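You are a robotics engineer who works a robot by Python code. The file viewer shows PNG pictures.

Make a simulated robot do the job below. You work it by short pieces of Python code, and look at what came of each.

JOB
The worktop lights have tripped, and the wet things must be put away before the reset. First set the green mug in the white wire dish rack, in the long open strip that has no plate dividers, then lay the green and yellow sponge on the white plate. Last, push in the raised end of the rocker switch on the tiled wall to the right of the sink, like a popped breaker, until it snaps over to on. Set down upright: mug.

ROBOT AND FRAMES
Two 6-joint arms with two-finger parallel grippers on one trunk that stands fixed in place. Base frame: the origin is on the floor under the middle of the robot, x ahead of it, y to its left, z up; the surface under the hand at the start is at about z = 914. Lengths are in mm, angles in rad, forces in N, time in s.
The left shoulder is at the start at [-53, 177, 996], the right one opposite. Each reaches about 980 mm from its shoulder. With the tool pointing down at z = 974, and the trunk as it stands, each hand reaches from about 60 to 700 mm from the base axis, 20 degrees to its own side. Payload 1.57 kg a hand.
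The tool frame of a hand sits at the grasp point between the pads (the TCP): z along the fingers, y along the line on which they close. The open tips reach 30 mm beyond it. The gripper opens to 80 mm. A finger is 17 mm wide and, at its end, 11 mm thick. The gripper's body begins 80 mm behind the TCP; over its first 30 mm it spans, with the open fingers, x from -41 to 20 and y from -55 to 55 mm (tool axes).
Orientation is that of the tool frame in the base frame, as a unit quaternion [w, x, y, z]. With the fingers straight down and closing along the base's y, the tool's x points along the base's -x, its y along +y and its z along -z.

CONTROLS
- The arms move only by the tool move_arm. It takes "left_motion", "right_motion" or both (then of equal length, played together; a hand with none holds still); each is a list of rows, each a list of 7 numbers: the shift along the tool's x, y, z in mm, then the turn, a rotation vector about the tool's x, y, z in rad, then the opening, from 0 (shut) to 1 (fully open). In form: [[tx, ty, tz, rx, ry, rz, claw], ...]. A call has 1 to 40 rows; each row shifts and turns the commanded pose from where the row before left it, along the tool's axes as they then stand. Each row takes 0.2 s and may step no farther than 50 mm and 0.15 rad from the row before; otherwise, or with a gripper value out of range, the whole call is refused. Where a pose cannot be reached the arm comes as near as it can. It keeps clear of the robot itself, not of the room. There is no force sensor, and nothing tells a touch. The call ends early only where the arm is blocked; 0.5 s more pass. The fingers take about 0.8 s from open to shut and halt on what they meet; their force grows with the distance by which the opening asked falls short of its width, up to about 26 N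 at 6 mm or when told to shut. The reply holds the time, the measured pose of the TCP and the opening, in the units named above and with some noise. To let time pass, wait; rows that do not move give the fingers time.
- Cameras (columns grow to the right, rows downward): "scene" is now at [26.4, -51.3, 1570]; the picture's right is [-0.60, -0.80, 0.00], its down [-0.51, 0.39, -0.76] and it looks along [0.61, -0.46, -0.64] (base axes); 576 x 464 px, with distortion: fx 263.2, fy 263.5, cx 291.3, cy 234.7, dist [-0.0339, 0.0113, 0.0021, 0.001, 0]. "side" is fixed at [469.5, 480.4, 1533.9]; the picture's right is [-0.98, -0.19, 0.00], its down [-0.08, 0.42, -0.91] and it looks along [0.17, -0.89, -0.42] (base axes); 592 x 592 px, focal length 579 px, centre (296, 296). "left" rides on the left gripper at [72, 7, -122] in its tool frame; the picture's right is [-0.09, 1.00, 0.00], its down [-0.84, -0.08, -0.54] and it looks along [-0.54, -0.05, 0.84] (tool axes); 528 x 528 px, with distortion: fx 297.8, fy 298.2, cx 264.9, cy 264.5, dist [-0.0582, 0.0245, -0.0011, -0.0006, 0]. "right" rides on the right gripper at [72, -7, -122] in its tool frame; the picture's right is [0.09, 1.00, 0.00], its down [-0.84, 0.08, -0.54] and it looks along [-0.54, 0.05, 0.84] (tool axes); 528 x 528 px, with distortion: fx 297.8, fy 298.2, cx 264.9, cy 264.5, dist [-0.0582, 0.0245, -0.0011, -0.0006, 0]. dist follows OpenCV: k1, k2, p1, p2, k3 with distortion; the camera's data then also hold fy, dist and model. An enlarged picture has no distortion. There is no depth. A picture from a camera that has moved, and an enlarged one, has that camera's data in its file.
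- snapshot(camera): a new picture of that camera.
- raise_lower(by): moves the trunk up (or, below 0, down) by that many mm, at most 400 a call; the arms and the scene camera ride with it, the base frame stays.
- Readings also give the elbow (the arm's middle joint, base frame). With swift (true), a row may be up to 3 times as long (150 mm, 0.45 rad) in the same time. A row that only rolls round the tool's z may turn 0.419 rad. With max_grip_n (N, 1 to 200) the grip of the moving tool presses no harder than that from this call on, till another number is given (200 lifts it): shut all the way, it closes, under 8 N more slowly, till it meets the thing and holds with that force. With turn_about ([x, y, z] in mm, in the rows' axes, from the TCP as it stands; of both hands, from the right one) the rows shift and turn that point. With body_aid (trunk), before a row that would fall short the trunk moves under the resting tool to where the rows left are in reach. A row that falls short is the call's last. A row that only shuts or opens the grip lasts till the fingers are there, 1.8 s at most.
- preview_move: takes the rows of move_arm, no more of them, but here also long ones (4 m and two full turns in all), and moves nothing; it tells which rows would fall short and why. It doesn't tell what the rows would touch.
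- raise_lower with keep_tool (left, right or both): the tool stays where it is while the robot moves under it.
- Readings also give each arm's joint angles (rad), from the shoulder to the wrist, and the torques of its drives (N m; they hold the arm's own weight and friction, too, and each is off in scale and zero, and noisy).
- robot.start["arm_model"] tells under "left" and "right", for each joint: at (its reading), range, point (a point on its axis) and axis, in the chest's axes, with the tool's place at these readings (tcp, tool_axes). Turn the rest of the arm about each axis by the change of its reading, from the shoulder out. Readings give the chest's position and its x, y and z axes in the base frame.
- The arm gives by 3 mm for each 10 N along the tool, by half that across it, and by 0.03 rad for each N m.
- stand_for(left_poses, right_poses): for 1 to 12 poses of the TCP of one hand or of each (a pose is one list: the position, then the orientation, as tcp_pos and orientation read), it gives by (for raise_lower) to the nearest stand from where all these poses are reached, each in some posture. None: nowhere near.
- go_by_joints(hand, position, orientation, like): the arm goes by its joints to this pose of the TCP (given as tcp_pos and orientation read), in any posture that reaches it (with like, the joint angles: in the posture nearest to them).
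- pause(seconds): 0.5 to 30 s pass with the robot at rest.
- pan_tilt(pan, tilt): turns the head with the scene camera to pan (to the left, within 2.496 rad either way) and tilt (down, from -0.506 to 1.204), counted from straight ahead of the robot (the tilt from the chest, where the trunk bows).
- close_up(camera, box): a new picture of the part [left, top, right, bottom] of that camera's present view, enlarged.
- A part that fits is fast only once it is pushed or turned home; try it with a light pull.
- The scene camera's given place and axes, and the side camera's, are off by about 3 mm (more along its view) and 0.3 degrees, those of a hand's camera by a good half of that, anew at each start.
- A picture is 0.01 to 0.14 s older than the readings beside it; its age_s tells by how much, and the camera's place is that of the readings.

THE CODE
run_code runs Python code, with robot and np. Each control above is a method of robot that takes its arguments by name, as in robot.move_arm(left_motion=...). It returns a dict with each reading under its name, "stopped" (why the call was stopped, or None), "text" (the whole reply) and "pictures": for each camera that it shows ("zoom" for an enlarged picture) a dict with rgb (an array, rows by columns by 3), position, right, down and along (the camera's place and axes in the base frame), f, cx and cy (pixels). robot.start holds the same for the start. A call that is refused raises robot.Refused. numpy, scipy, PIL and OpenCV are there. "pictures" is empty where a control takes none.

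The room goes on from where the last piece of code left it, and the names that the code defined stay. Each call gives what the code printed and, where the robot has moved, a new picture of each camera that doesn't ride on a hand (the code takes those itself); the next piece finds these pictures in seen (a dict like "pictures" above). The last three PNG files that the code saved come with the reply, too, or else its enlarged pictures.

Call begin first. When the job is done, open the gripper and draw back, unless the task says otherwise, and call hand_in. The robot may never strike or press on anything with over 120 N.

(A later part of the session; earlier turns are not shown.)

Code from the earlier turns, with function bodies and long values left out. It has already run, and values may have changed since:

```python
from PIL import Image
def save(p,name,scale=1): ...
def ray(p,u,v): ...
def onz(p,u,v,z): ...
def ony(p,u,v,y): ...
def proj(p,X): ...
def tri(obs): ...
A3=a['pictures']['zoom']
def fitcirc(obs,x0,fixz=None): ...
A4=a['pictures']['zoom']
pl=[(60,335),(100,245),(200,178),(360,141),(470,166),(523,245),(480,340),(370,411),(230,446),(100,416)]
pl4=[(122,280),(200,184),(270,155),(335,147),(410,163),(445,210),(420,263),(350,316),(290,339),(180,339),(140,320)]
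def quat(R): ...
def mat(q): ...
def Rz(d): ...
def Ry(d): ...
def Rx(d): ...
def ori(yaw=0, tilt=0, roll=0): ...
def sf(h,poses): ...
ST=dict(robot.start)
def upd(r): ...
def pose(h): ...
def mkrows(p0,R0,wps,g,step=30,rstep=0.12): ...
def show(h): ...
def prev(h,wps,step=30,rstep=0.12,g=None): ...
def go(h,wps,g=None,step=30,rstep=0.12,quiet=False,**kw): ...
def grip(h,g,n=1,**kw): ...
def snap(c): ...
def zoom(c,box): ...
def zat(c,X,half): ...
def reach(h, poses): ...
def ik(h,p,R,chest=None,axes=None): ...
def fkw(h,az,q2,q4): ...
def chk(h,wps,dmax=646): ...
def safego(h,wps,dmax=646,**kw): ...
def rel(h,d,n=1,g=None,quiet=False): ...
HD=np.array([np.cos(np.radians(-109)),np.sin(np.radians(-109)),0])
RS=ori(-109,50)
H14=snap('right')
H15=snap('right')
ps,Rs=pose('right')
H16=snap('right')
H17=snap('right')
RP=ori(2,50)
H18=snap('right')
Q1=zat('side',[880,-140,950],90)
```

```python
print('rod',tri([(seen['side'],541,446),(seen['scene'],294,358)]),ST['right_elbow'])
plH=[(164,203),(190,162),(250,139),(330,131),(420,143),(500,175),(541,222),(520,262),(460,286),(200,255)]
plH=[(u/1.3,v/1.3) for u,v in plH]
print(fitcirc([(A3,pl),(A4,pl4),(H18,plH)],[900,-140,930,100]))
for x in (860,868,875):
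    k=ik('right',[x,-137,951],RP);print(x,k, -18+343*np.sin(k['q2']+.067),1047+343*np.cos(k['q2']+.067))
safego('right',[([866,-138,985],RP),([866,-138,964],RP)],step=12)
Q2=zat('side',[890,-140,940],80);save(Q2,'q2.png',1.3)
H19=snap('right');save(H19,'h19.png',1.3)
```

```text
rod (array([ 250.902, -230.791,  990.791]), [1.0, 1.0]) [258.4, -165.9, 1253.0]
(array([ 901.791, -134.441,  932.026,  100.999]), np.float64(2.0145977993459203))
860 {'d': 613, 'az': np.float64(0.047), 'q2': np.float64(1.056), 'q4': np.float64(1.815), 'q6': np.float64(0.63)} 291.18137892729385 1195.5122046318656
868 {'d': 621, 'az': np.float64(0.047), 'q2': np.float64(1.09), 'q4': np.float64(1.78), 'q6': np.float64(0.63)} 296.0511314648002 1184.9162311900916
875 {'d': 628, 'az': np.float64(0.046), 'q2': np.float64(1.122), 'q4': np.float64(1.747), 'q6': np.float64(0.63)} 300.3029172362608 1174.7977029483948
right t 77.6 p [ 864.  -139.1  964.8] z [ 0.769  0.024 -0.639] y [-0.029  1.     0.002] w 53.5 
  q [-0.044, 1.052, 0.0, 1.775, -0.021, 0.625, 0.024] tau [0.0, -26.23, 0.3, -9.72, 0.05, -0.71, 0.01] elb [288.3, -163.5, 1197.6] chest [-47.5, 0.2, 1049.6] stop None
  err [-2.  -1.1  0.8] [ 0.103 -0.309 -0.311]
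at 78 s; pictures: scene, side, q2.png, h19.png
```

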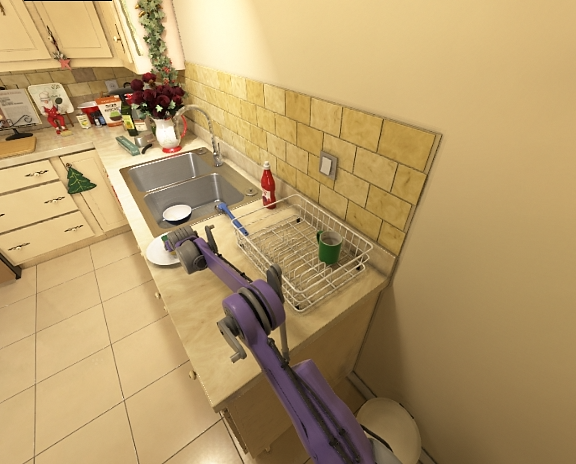

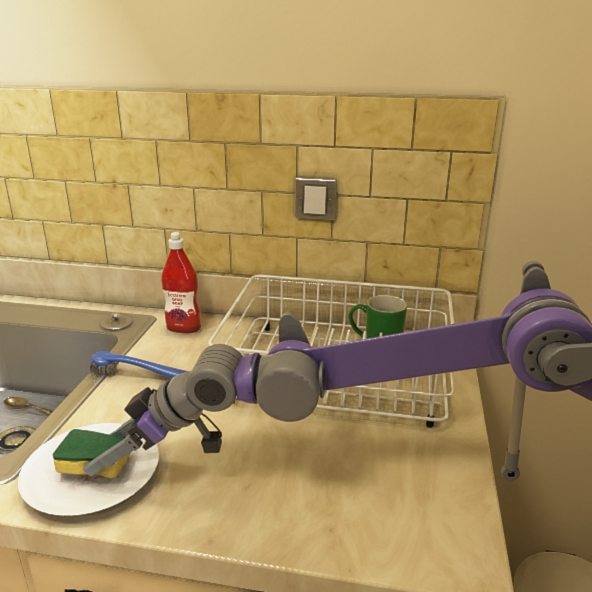

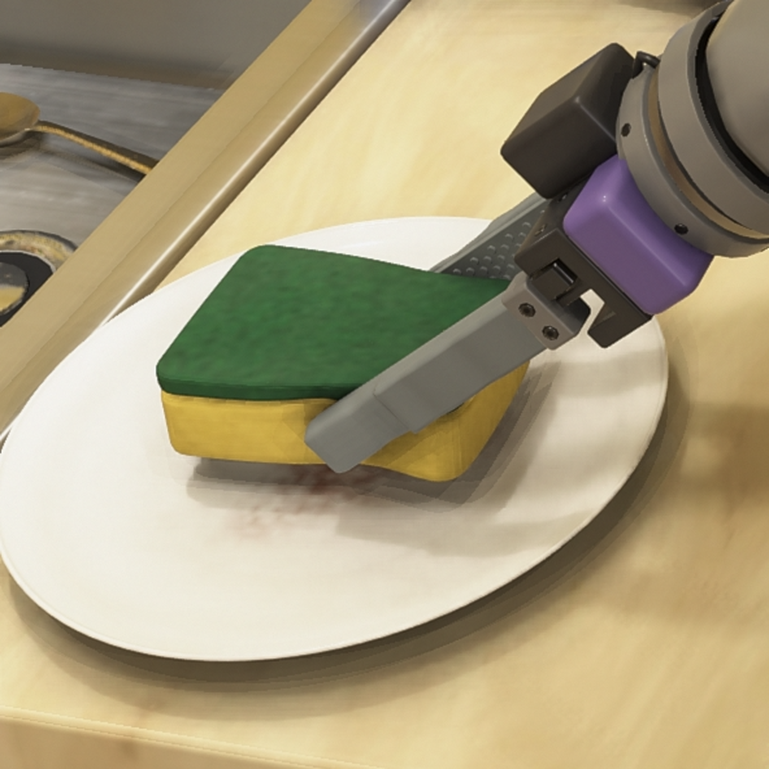

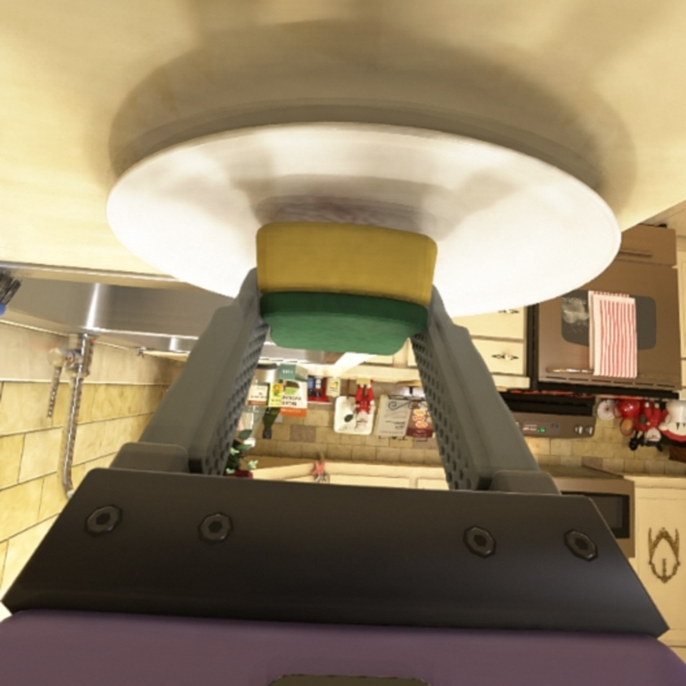

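```python
ims=[]
def crop(p,b): return Image.fromarray(np.asarray(p['rgb']).astype('uint8')).crop(b)
for dz in (-5,-3,-3):
    rel('right',[0,0,dz])
    z=zoom('right',[170,120,370,290]);ims.append(Image.fromarray(np.asarray(z['rgb']).astype('uint8')))
W=sum(i.width for i in ims);o=Image.new('RGB',(W,ims[0].height));x=0
for i in ims:o.paste(i,(x,0));x+=i.width
o.save('seq.png')
Q3=zat('side',[890,-140,930],55);save(Q3,'q3.png',1.3)
```

```text
[ 865.5 -139.3  958.9] [ 0.769  0.024 -0.639] [-0.07, -25.7, 0.35, -9.75, 0.08, -0.82, -0.03] 53.5 None
[ 865.6 -139.3  956. ] [ 0.769  0.024 -0.639] [0.28, -26.13, 0.14, -9.5, 0.08, -0.89, 0.04] 53.5 None
[ 864.5 -140.1  954.8] [ 0.769  0.024 -0.639] [-0.03, -25.81, 0.15, -9.44, 0.06, -0.8, 0.02] 53.5 None
at 79 s; pictures: scene, side, seq.png, q3.png
```

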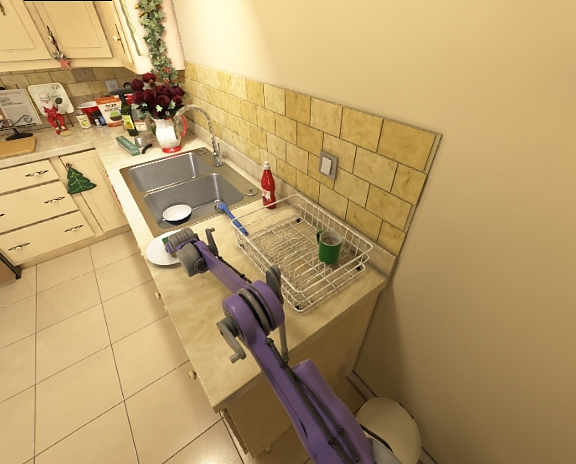

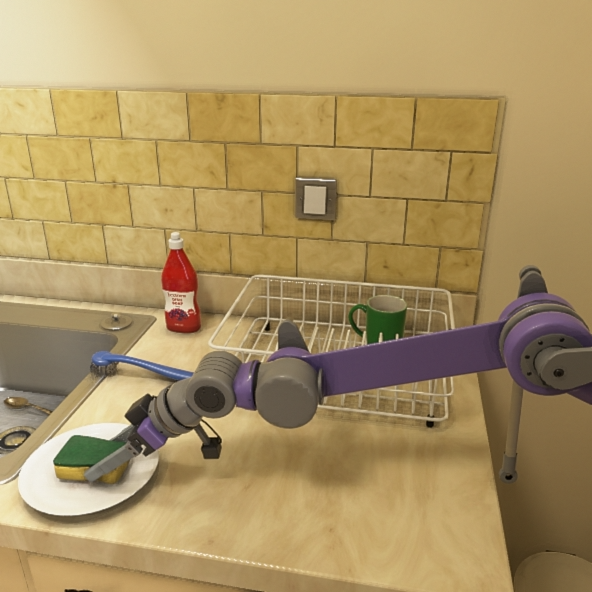

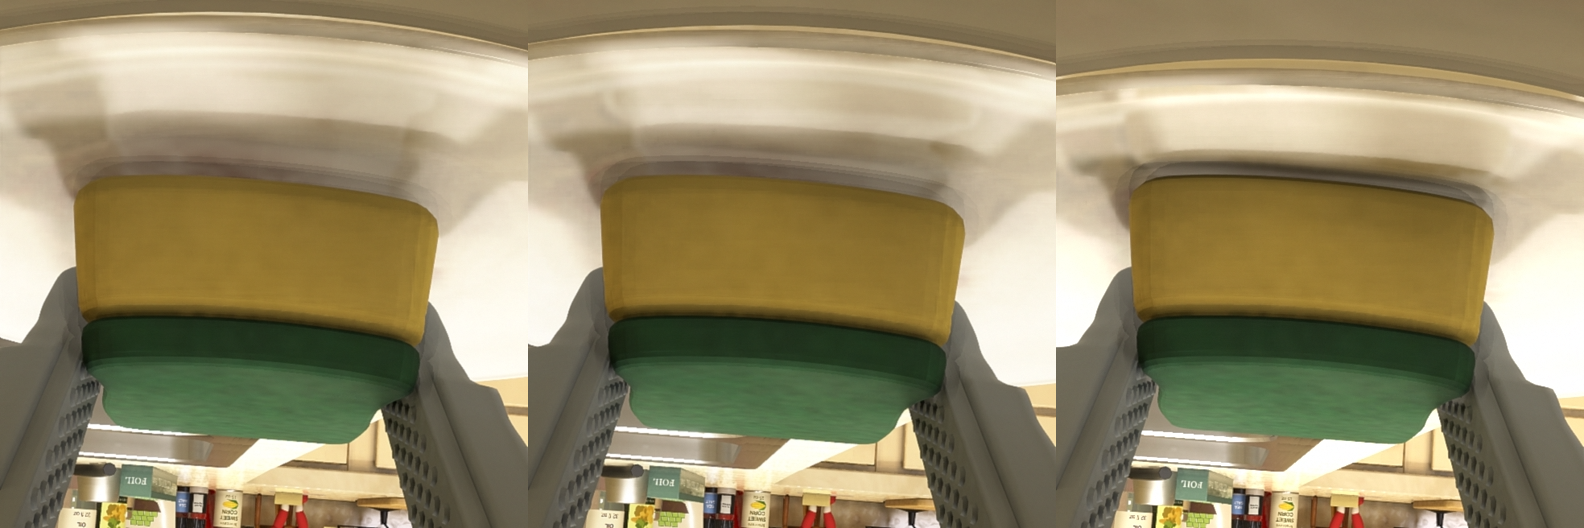

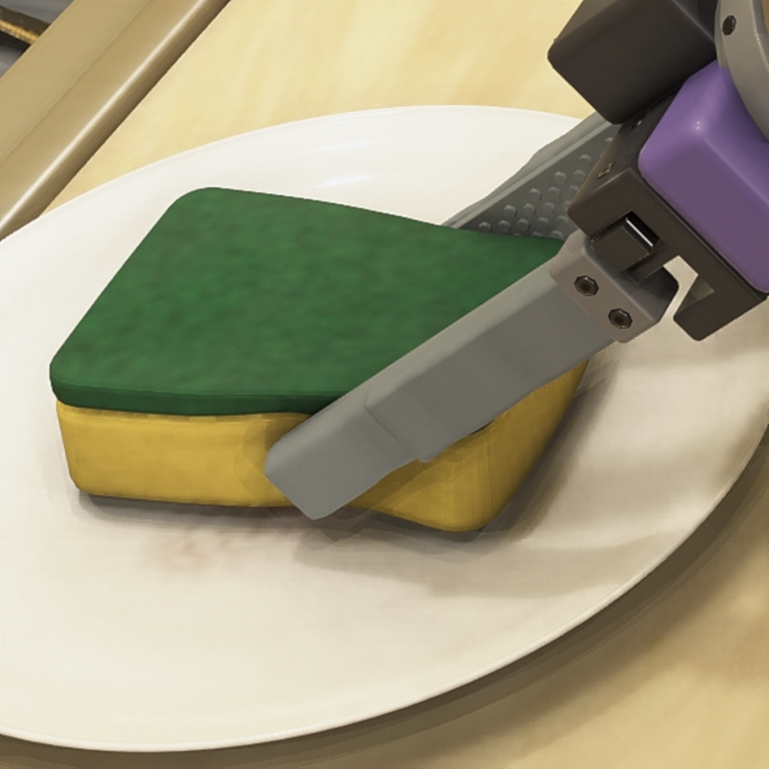

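```python
rel('right',[0,0,-2.5])
Q4=zat('side',[890,-140,930],55);save(Q4,'q4.png',1.0)
grip('right',0.8);grip('right',1.0)
p,R=pose('right')
safego('right',[(p+[-12,0,25],RP),(p+[-60,0,75],RP),([700,-150,1080],RP)],step=15)
Q5=zat('side',[900,-140,930],90);save(Q5,'q5.png',1.2)
H20=snap('right');save(H20,'h20.png',1.3)
```

```text
[ 864.5 -140.2  952.4] [ 0.769  0.024 -0.639] [-0.06, -26.08, 0.33, -9.39, 0.03, -0.75, 0.0] 53.5 None
right t 80.6 p [ 866.5 -140.6  951.1] z [ 0.769  0.024 -0.639] y [-0.029  1.     0.002] w 63.8 
  q [-0.044, 1.077, 0.0, 1.792, -0.019, 0.625, 0.023] tau [0.12, -25.89, 0.2, -9.55, 0.07, -0.83, 0.04] elb [293.0, -161.5, 1187.7] chest [-47.7, 0.3, 1049.5] stop None
right t 81.2 p [ 866.5 -140.6  951.2] z [ 0.769  0.024 -0.639] y [-0.029  1.     0.002] w 79.8 
  q [-0.044, 1.077, 0.0, 1.792, -0.019, 0.625, 0.023] tau [0.2, -25.95, 0.17, -9.6, 0.05, -0.81, 0.02] elb [293.0, -161.5, 1187.7] chest [-47.7, 0.3, 1049.6] stop None
right t 84.7 p [ 698.2 -149.2 1078.6] z [ 0.765  0.03  -0.644] y [-0.042  0.999 -0.004] w 79.8 
  q [-0.038, 0.414, 0.0, 1.906, -0.009, 0.63, 0.0] tau [0.01, -17.24, 0.24, -9.78, 0.09, -0.76, 0.06] elb [139.0, -173.7, 1353.9] chest [-47.8, 0.3, 1049.5] stop None
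  err [-1.8  0.8 -1.4] [-0.242  0.045  0.417]
at 85 s; pictures: scene, side, q4.png, q5.png, h20.png
```

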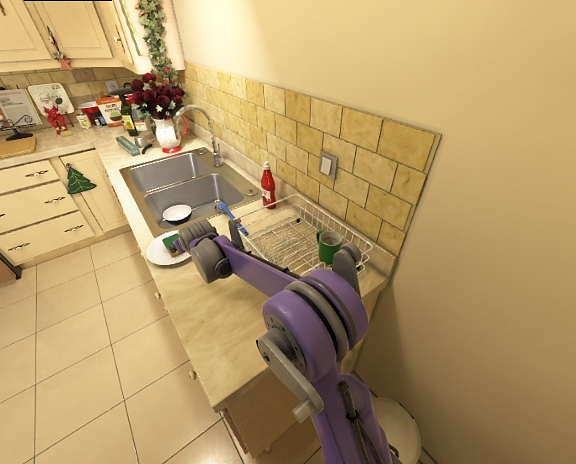

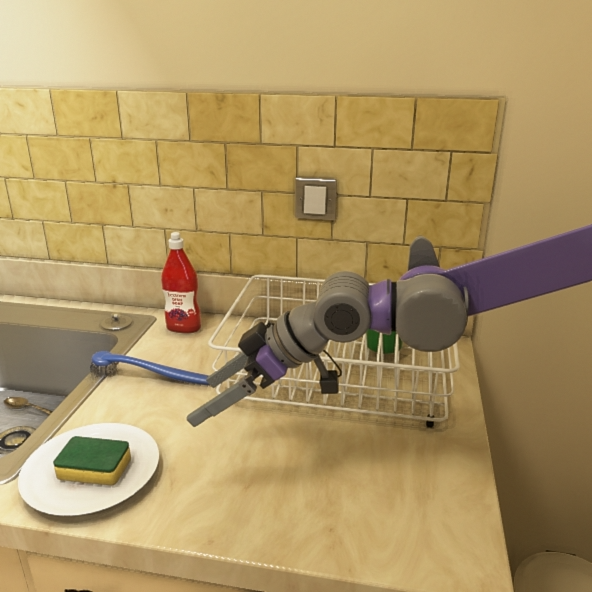

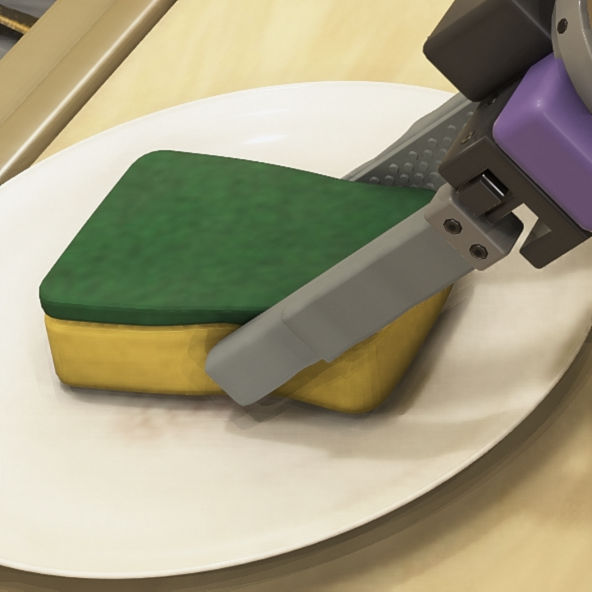

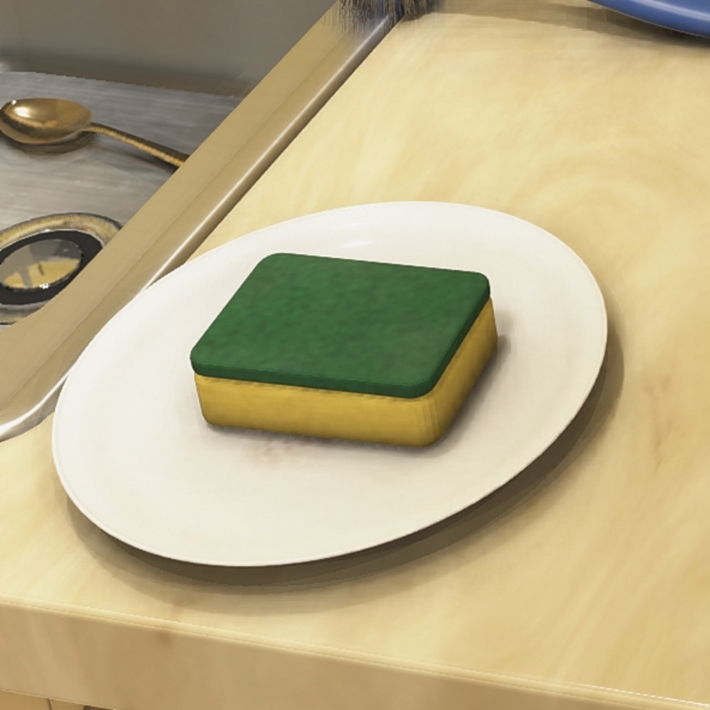

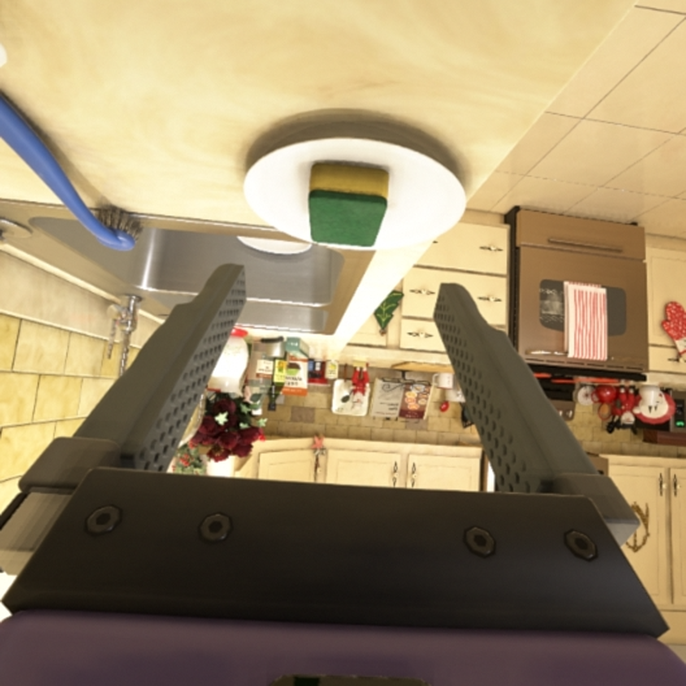

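```python
W1=zoom('scene',[305,145,353,185]);save(W1,'w1.png',1.5)
W2=zoom('side',[286,170,346,230]);save(W2,'w2.png',1.4)
```

```text
at 85 s; pictures: w1.png, w2.png
```

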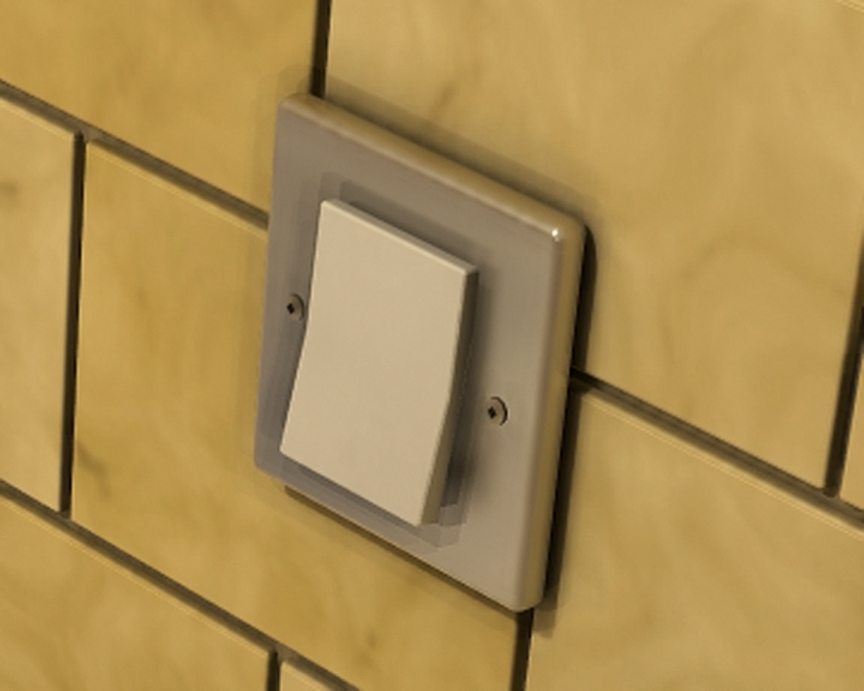

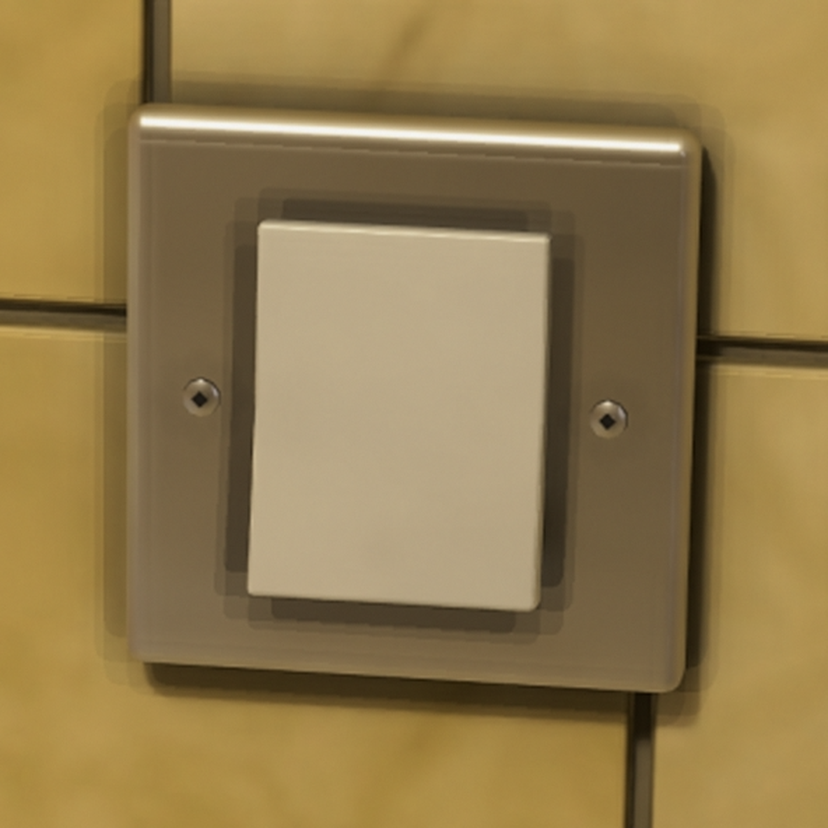

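```python
pairs={'TL':((323,202),(260,226)),'TR':((469,272),(549,239)),'BR':((419,524),(535,610)),'BL':((281,452),(249,594)),'scrL':((291,308),(200,399)),'scrR':((493,412),(608,421))}
SW={}
for k,(a,b) in pairs.items():
    SW[k]=tri([(W1,a[0]/1.5,a[1]/1.5),(W2,b[0]/1.4,b[1]/1.4)]);print(k,SW[k])
```

```text
TL (array([ 674.043, -684.121, 1230.56 ]), [0.7, 0.7])
TR (array([ 630.346, -684.334, 1230.714]), [0.6, 0.6])
BR (array([ 630.435, -677.35 , 1175.996]), [0.1, 0.1])
BL (array([ 674.271, -677.8  , 1175.41 ]), [0.6, 0.6])
scrL (array([ 683.501, -686.344, 1202.885]), [0.7, 0.7])
scrR (array([ 621.026, -685.962, 1203.025]), [0.5, 0.5])
at 85 s; pictures: none, as the robot has not moved
```

```python
RW=ori(-85,90)
TIP=np.array([652.3,-679,1184.])
def tcp_for(tip,R=None):
    R=RW if R is None else R
    return np.array(tip)-30*R[:,2]
print(ik('right',tcp_for(TIP+[0,-8,0]),RW))
grip('right',0.0,max_grip_n=200)
safego('right',[([650,-200,1190],ori(-25,55)),([645,-400,1195],ori(-65,80)),(tcp_for(TIP+[0,50,0]),RW)],step=30,rstep=0.11)
H21=snap('right');save(H21,'h21.png',1.4)
W3=zat('scene',[652,-660,1190],30);save(W3,'w3.png',1.3)
W4=zat('side',[652,-660,1190],45);save(W4,'w4.png',1.2)
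```

```text
{'d': 617, 'az': np.float64(-0.391), 'q2': np.float64(0.924), 'q4': np.float64(1.654), 'q6': np.float64(1.093)}
right t 85.6 p [ 699.4 -150.9 1079.9] z [ 0.763  0.024 -0.646] y [-0.037  0.999 -0.006] w 0.0 
  q [-0.038, 0.414, 0.0, 1.904, -0.009, 0.632, 0.0] tau [0.28, -17.53, 0.13, -9.21, 0.06, -0.82, 0.01] elb [139.0, -173.7, 1353.9] chest [-47.7, 0.3, 1049.5] stop None
right t 90.1 p [ 650.8 -598.5 1181.9] z [ 0.086 -0.996  0.   ] y [0.996 0.086 0.004] w 0.0 
  q [0.309, 0.848, 0.0, 1.724, -1.578, 1.176, 1.644] tau [0.95, -23.82, 0.25, -9.72, -0.79, -0.11, -0.04] elb [242.6, -254.7, 1257.2] chest [-47.5, 0.2, 1049.6] stop None
  err [ 1.115  0.614 -2.1  ] [ 0.01  -0.229 -0.071]
at 90 s; pictures: scene, side, h21.png, w3.png, w4.png
```

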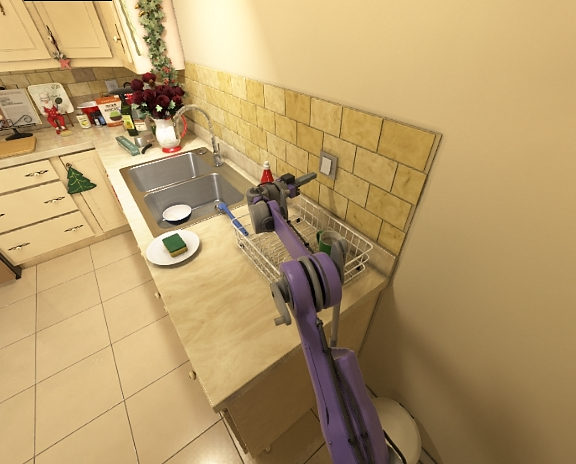

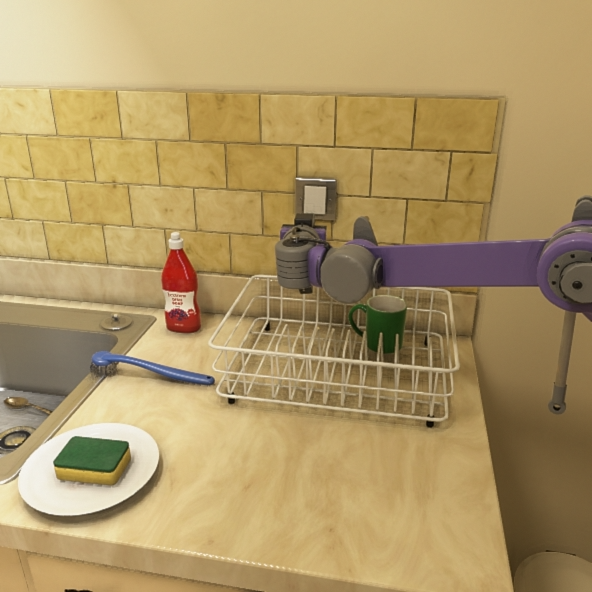

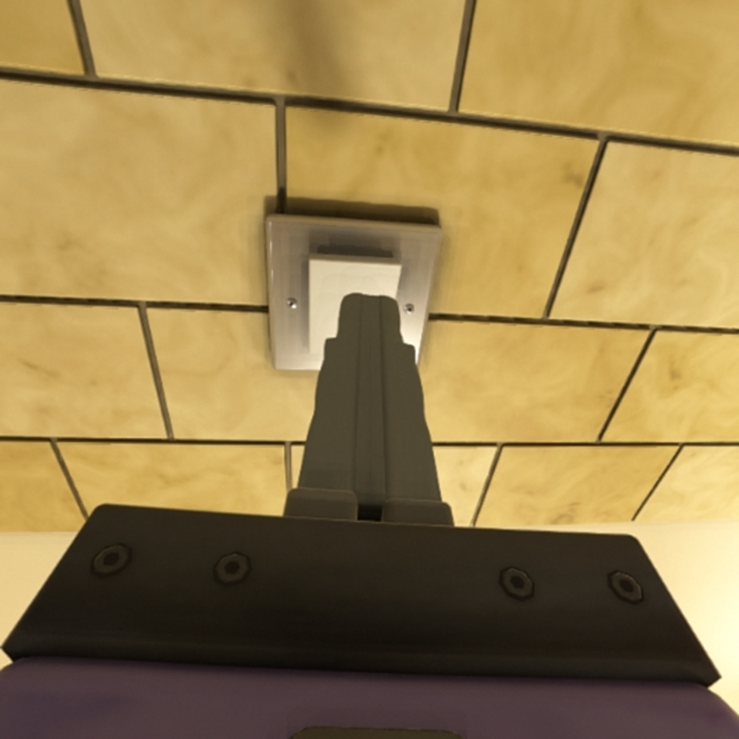

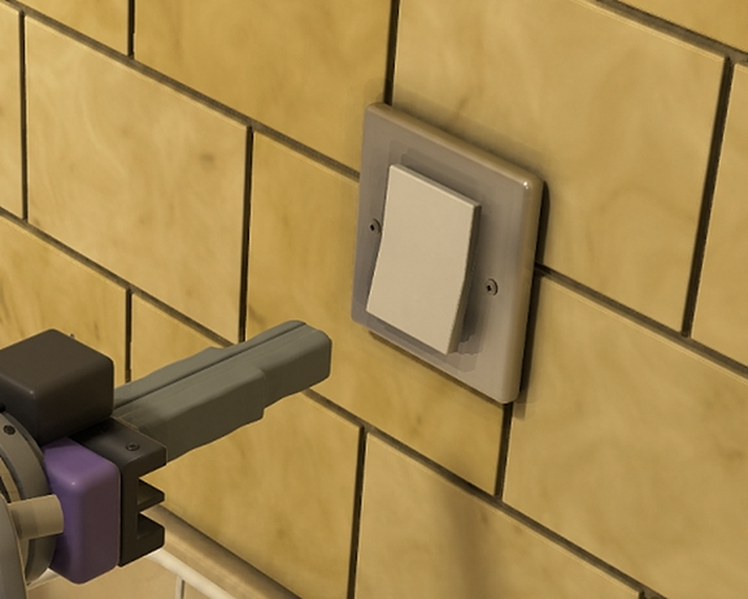

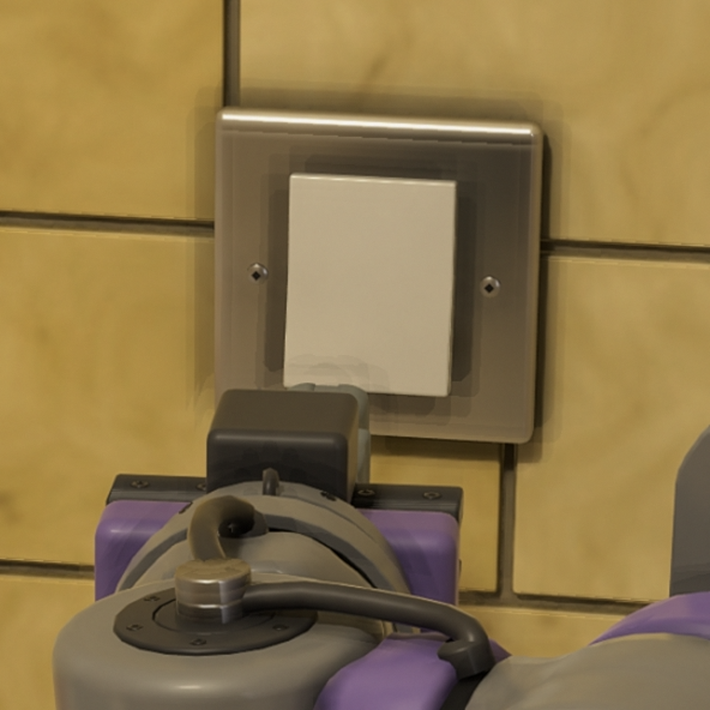

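```python
for k,uv in {'BR':(309,260),'BL':(402,265),'scrR':(292,303),'scrL':(410,309)}.items():
    a,b=pairs[k]
    print(k,tri([(W1,a[0]/1.5,a[1]/1.5),(W2,b[0]/1.4,b[1]/1.4),(H21,uv[0]/1.4,uv[1]/1.4)]),ony(H21,uv[0]/1.4,uv[1]/1.4,SW[k][0][1]))
p,R=pose('right')
print(proj(W3,[p+R@np.array([x,y,30]) for x,y in [(-8.5,-11),(8.5,-11),(-8.5,11)]])*1.3)
safego('right',[(tcp_for([652.3,-669,1184]),RW)],step=10)
W5=zat('scene',[652,-675,1195],22);save(W5,'w5.png',1.3)
H22=zoom('right',[180,130,350,300]);save(H22,'h22.png',1.3)
```

```text
BR (array([ 628.29 , -674.792, 1177.148]), [0.5, 1.8, 1.7]) [ 626.47  -677.35  1177.825]
BL (array([ 672.787, -675.724, 1176.629]), [0.8, 1.3, 0.9]) [ 672.449 -677.8   1177.776]
scrR (array([ 619.141, -683.692, 1203.925]), [0.3, 1.8, 1.6]) [ 617.399 -685.962 1204.715]
scrL (array([ 682.066, -684.37 , 1203.953]), [0.8, 1.3, 0.8]) [ 681.792 -686.344 1205.24 ]
[[328.187 341.192]
 [325.13  384.423]
 [283.861 319.659]]
right t 91.6 p [ 650.3 -638.2 1184.3] z [ 0.085 -0.996 -0.003] y [0.996 0.085 0.001] w 0.0 
  q [0.363, 0.897, 0.0, 1.674, -1.574, 1.121, 1.641] tau [0.98, -24.71, -0.01, -9.26, -0.89, -0.07, 0.05] elb [244.3, -268.7, 1244.3] chest [-47.7, 0.3, 1049.5] stop None
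  err [0.615 0.914 0.3  ] [ 0.174 -0.05  -0.125]
at 92 s; pictures: scene, side, w5.png, h22.png
```

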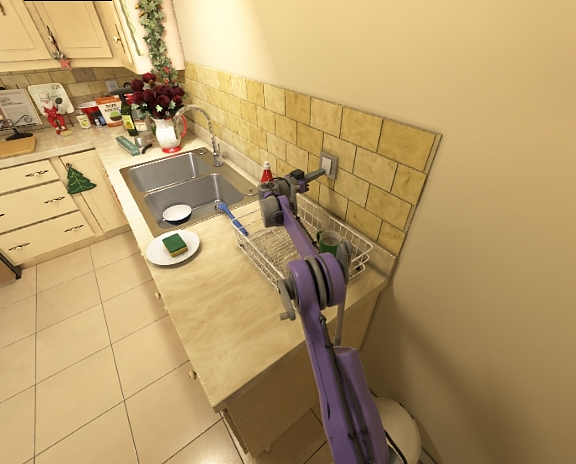

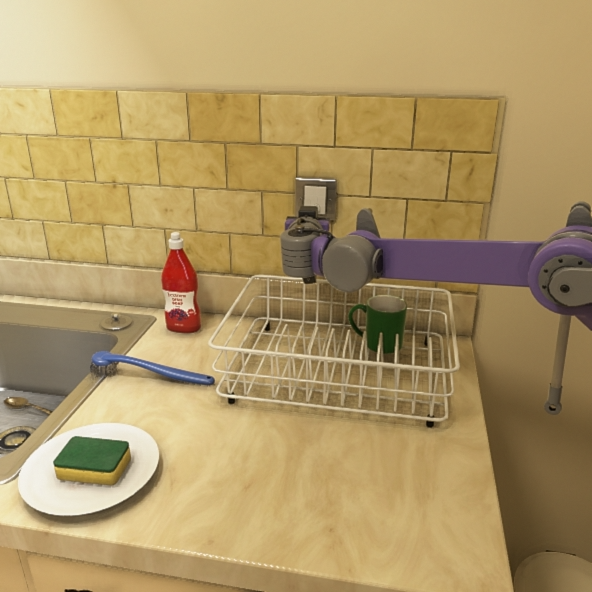

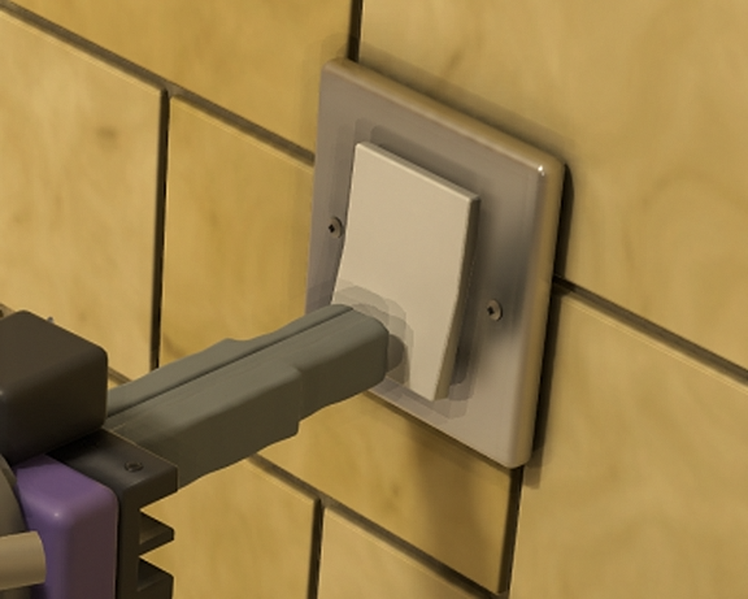

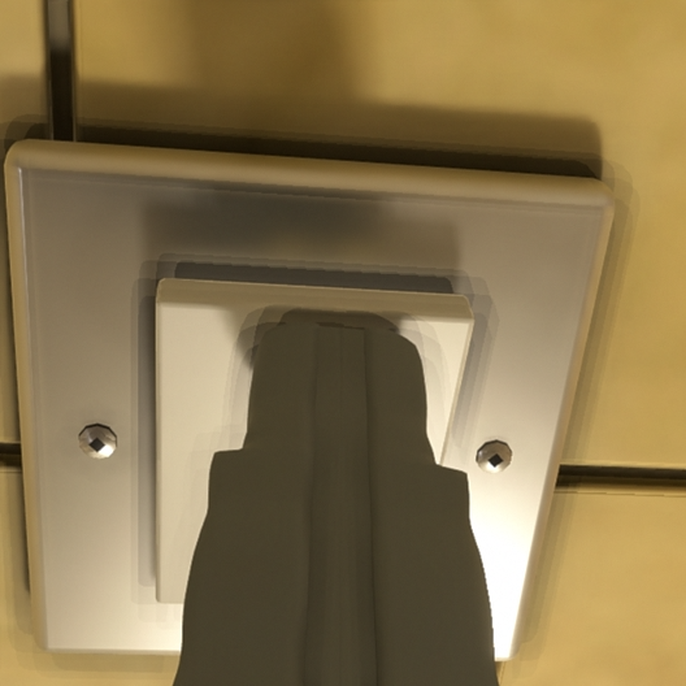

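```python
def strip(ims,name):
    W=sum(i.width for i in ims);o=Image.new('RGB',(W,ims[0].height));x=0
    for i in ims:o.paste(i,(x,0));x+=i.width
    o.save(name)
def toim(z): return Image.fromarray(np.asarray(z['rgb']).astype('uint8'))
ims=[]
rel('right',[-2,-4,0],n=2)
for i in range(4):
    rel('right',[0,-2,0])
    ims.append(toim(zoom('scene',[312,148,344,184])))
    if abs(ST['right_joint torques'][0])>14: break
strip(ims,'seq.png')
```

```text
[ 647.9 -641.9 1185.8] [ 0.09  -0.996 -0.004] [2.21, -23.79, 0.23, -9.94, -0.81, 0.07, 0.02] 0.0 None
[ 647.6 -644.9 1184.5] [ 0.084 -0.996 -0.002] [1.32, -24.31, 0.01, -9.64, -0.86, -0.07, 0.02] 0.0 None
[ 646.8 -644.5 1184.8] [ 0.084 -0.996 -0.004] [1.98, -23.88, 0.19, -9.93, -0.92, -0.22, 0.02] 0.0 None
[ 646.8 -644.6 1184.8] [ 0.088 -0.996 -0.002] [3.79, -24.54, 0.18, -9.83, -1.02, -0.06, -0.04] 0.0 None
[ 646.8 -644.7 1184.8] [ 0.086 -0.996 -0.002] [5.78, -24.22, 0.06, -10.33, -1.51, -0.35, -0.01] 0.0 None
at 94 s; pictures: scene, side
```

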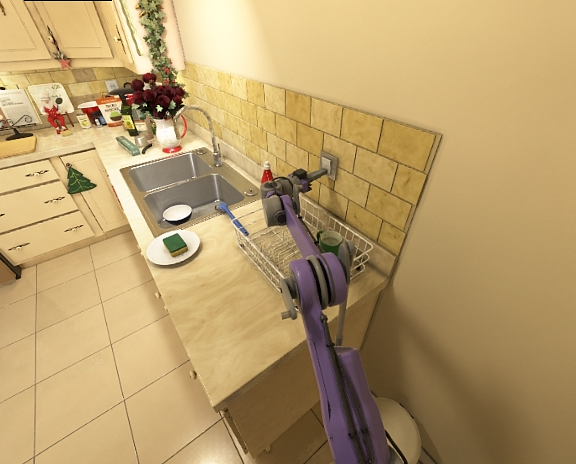

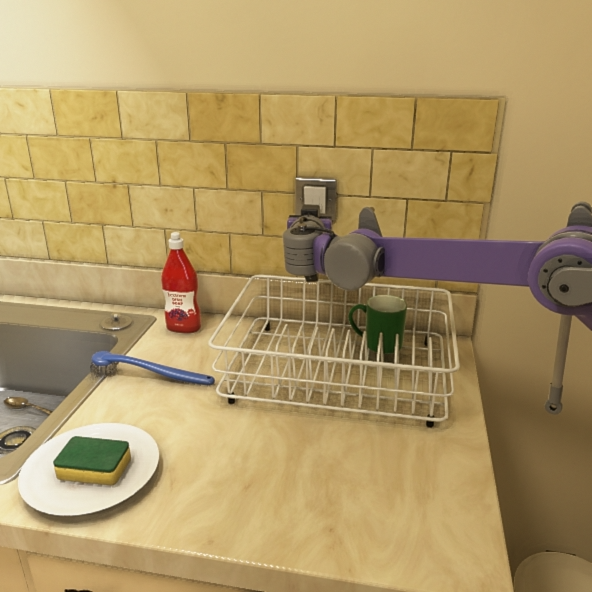

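```python
W6=zat('scene',[652,-675,1195],22);save(W6,'w6.png',1.3)
H23=zoom('right',[180,130,350,300]);save(H23,'h23.png',1.3)
```

```text
at 94 s; pictures: w6.png, h23.png
```

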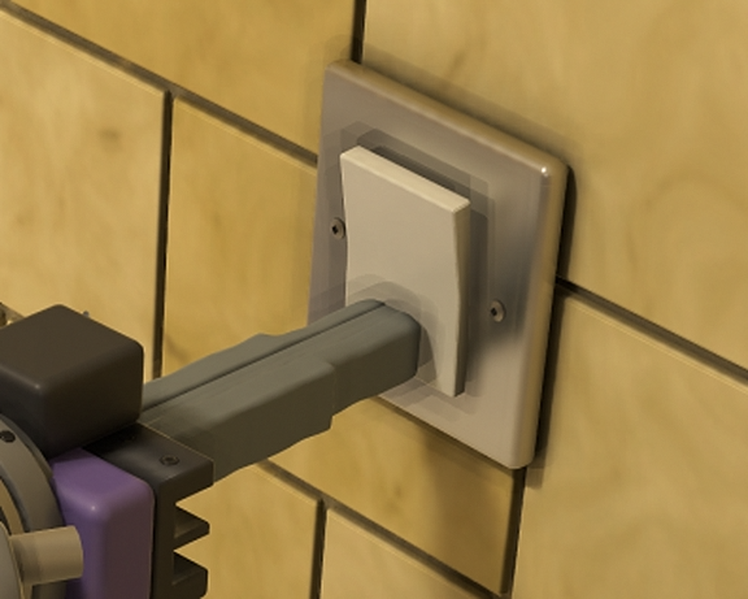

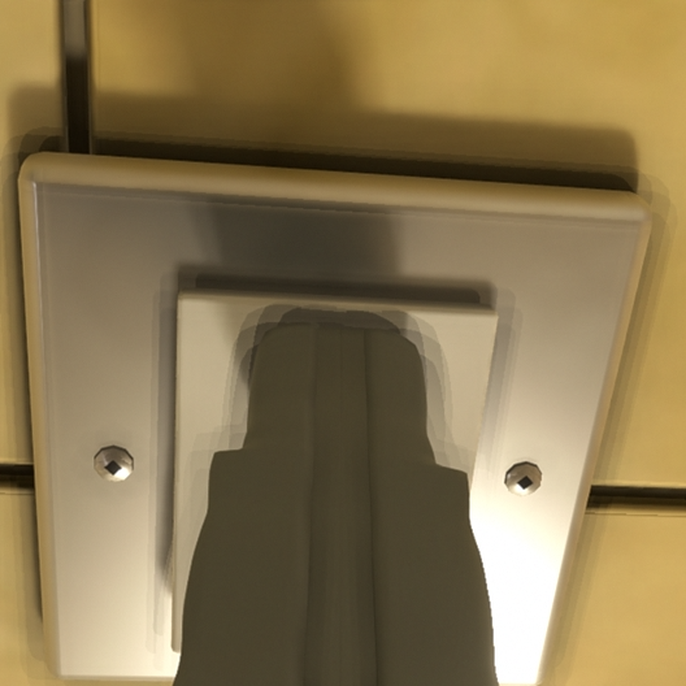

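```python
rel('right',[0,15,0],n=3)
safego('right',[(tcp_for([650,-600,1190]),RW),([620,-400,1210],ori(-65,80)),([520,-250,1220],ori(-25,45)),([380,-260,1230],ori(-10,0))],step=30,rstep=0.11)
grip('right',1.0)
upd(robot.pause(seconds=2))
W7=zoom('scene',[305,145,353,185]);save(W7,'w7.png',1.2)
F1=zoom('side',[190,230,480,450]);save(F1,'f1.png',1.3)
F2=zoom('scene',[0,0,220,170]);save(F2,'f2.png',1.3)
```

```text
[ 647.9 -635.1 1186.6] [ 0.091 -0.996 -0.003] [0.8, -23.54, 0.0, -9.69, -0.79, 0.09, 0.01] 0.0 None
right t 101.0 p [ 381.4 -259.8 1231.9] z [-0.004  0.004 -1.   ] y [0.173 0.985 0.004] w 0.0 
  q [0.222, -0.07, 0.0, 1.292, 0.019, 1.508, -0.047] tau [0.23, -9.24, 0.21, -8.81, 0.11, 0.0, -0.03] elb [-18.6, -169.7, 1389.5] chest [-48.9, 0.6, 1051.0] stop None
  err [1.4 0.2 1.9] [0.248 0.208 0.016]
right t 102.1 p [ 381.9 -260.1 1231.9] z [-0.006  0.005 -1.   ] y [0.173 0.985 0.003] w 79.6 
  q [0.223, -0.068, 0.0, 1.292, 0.019, 1.51, -0.049] tau [0.4, -9.23, 0.35, -8.72, 0.09, -0.08, -0.01] elb [-18.1, -173.8, 1393.1] chest [-48.8, 0.7, 1051.1] stop None
at 104 s; pictures: scene, side, w7.png, f1.png, f2.png
```

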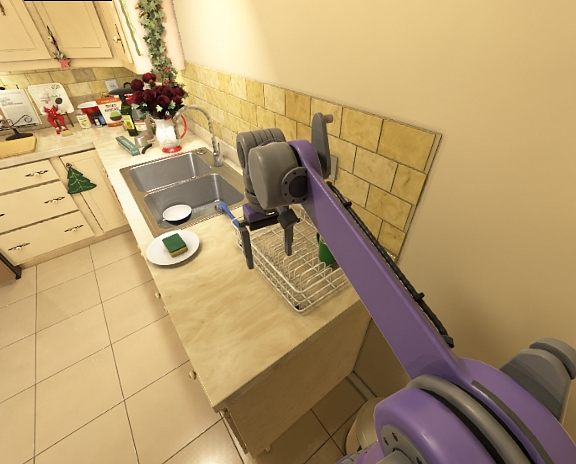

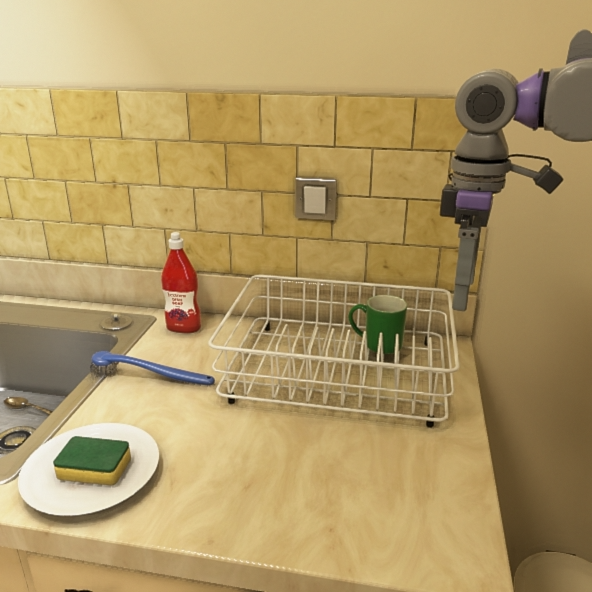

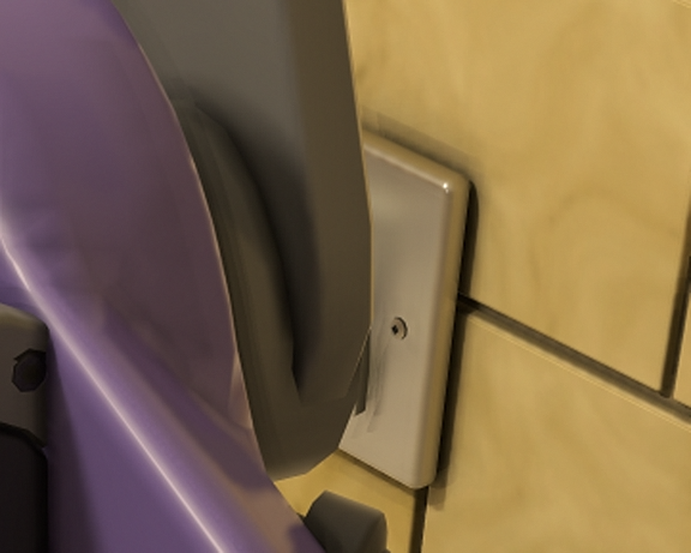

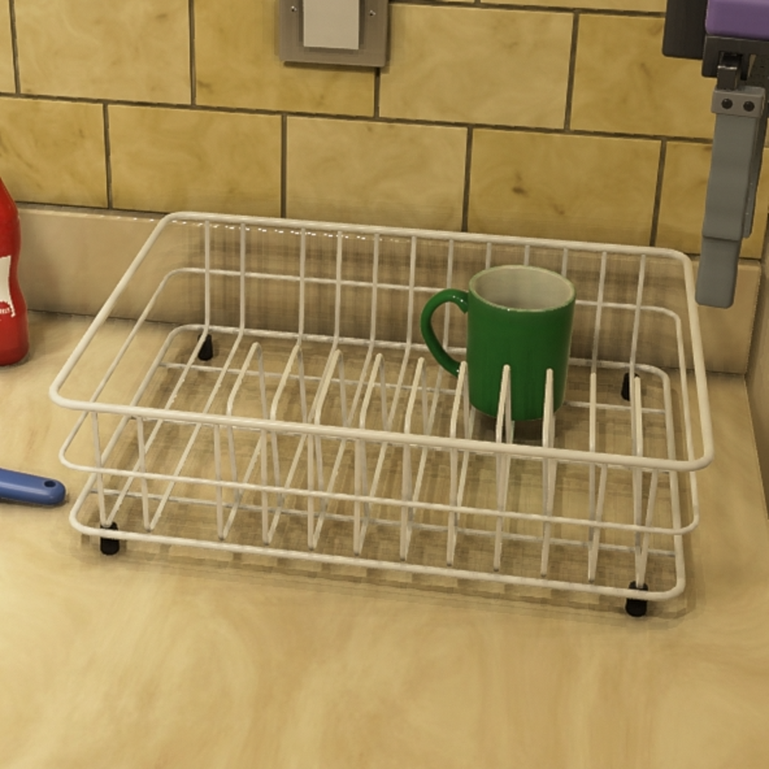

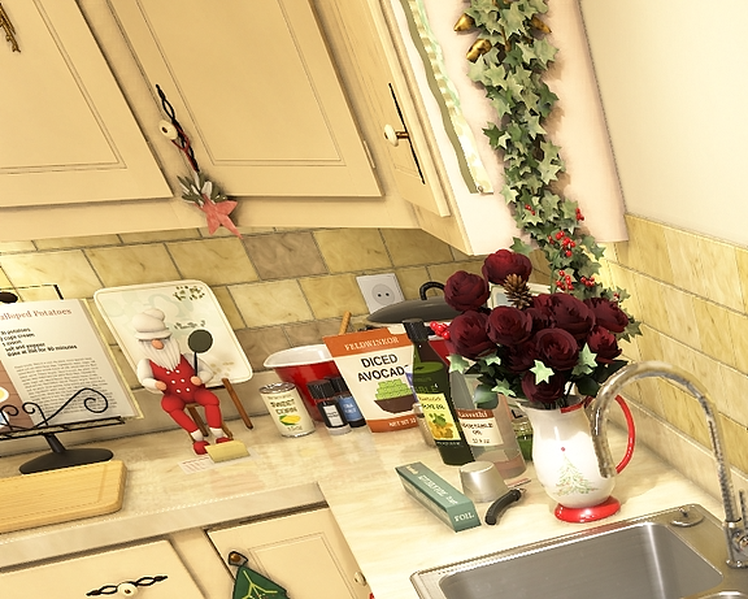

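```python
safego('right',[([340,-140,1200],ori(0,0))])
W8=zoom('scene',[305,145,353,185]);save(W8,'w8.png',1.2)
F3=zoom('scene',[130,170,400,330]);save(F3,'f3.png',1.5)
```

```text
right t 105.5 p [ 339.  -139.8 1197.1] z [-0.002 -0.01  -1.   ] y [ 0.006  1.    -0.01 ] w 79.6 
  q [-0.117, -0.225, 0.0, 1.386, -0.017, 1.504, 0.122] tau [0.53, -6.16, 0.2, -9.06, 0.14, 0.05, -0.02] elb [-74.4, -185.1, 1386.9] chest [-48.9, 0.8, 1051.0] stop None
  err [-1.   0.2 -2.9] [-0.573  0.115 -0.344]
at 106 s; pictures: scene, side, w8.png, f3.png
```

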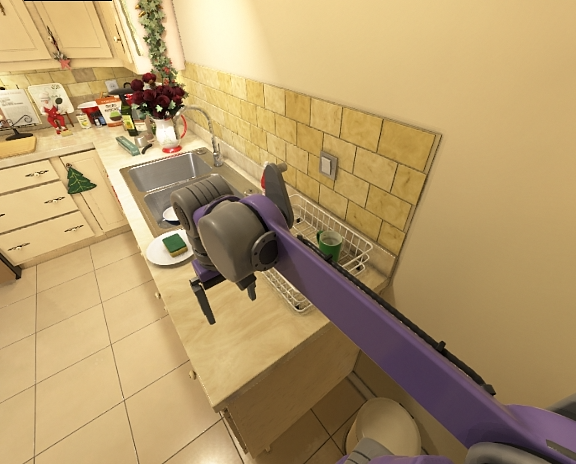

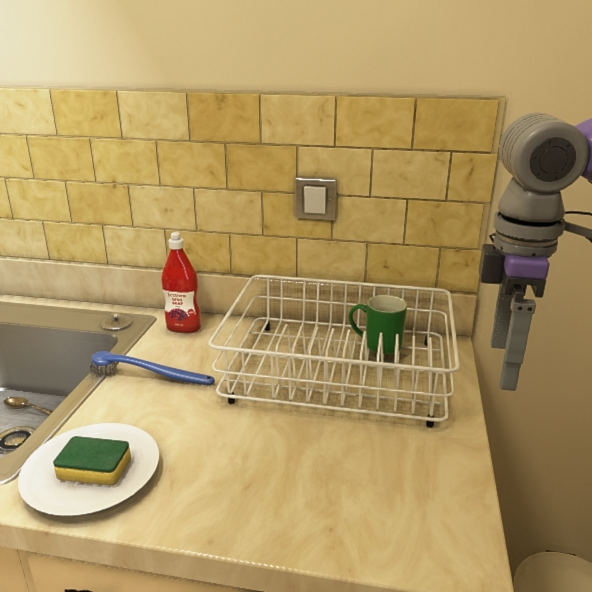

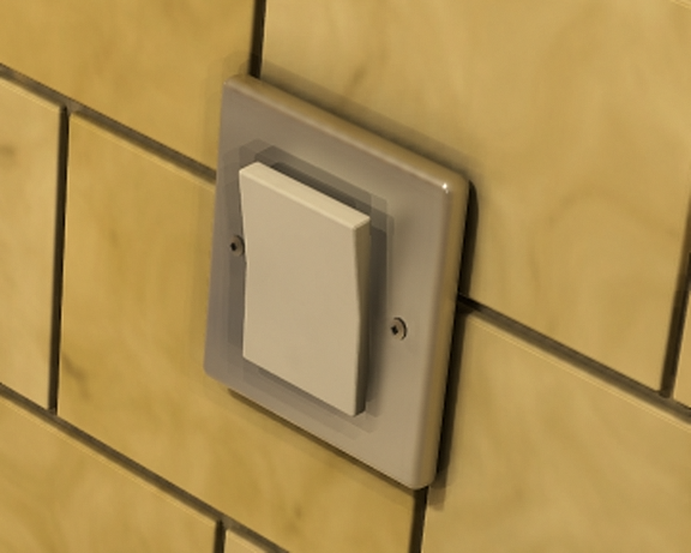

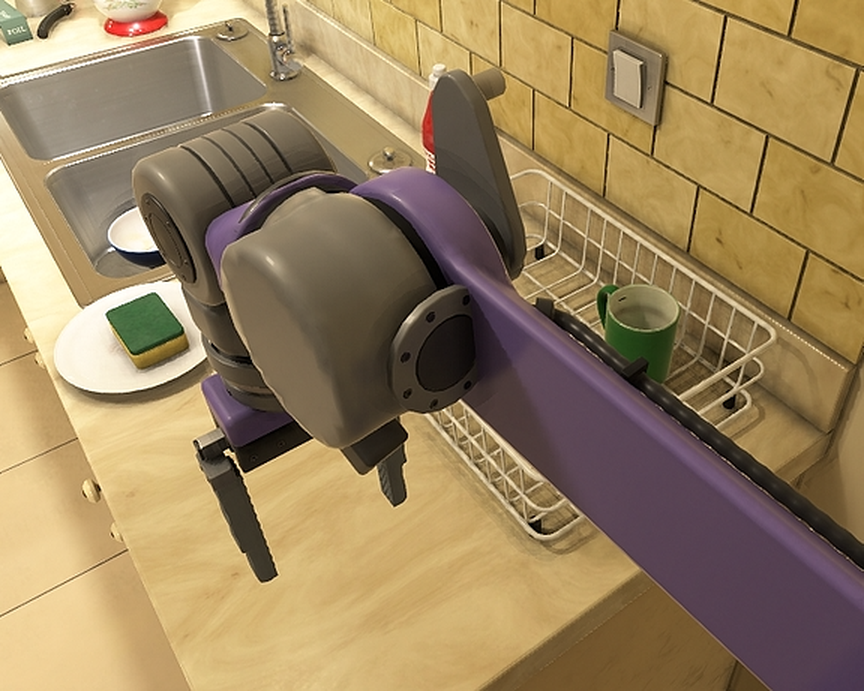

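Request:
hand_in()

```text
Handed in.
```

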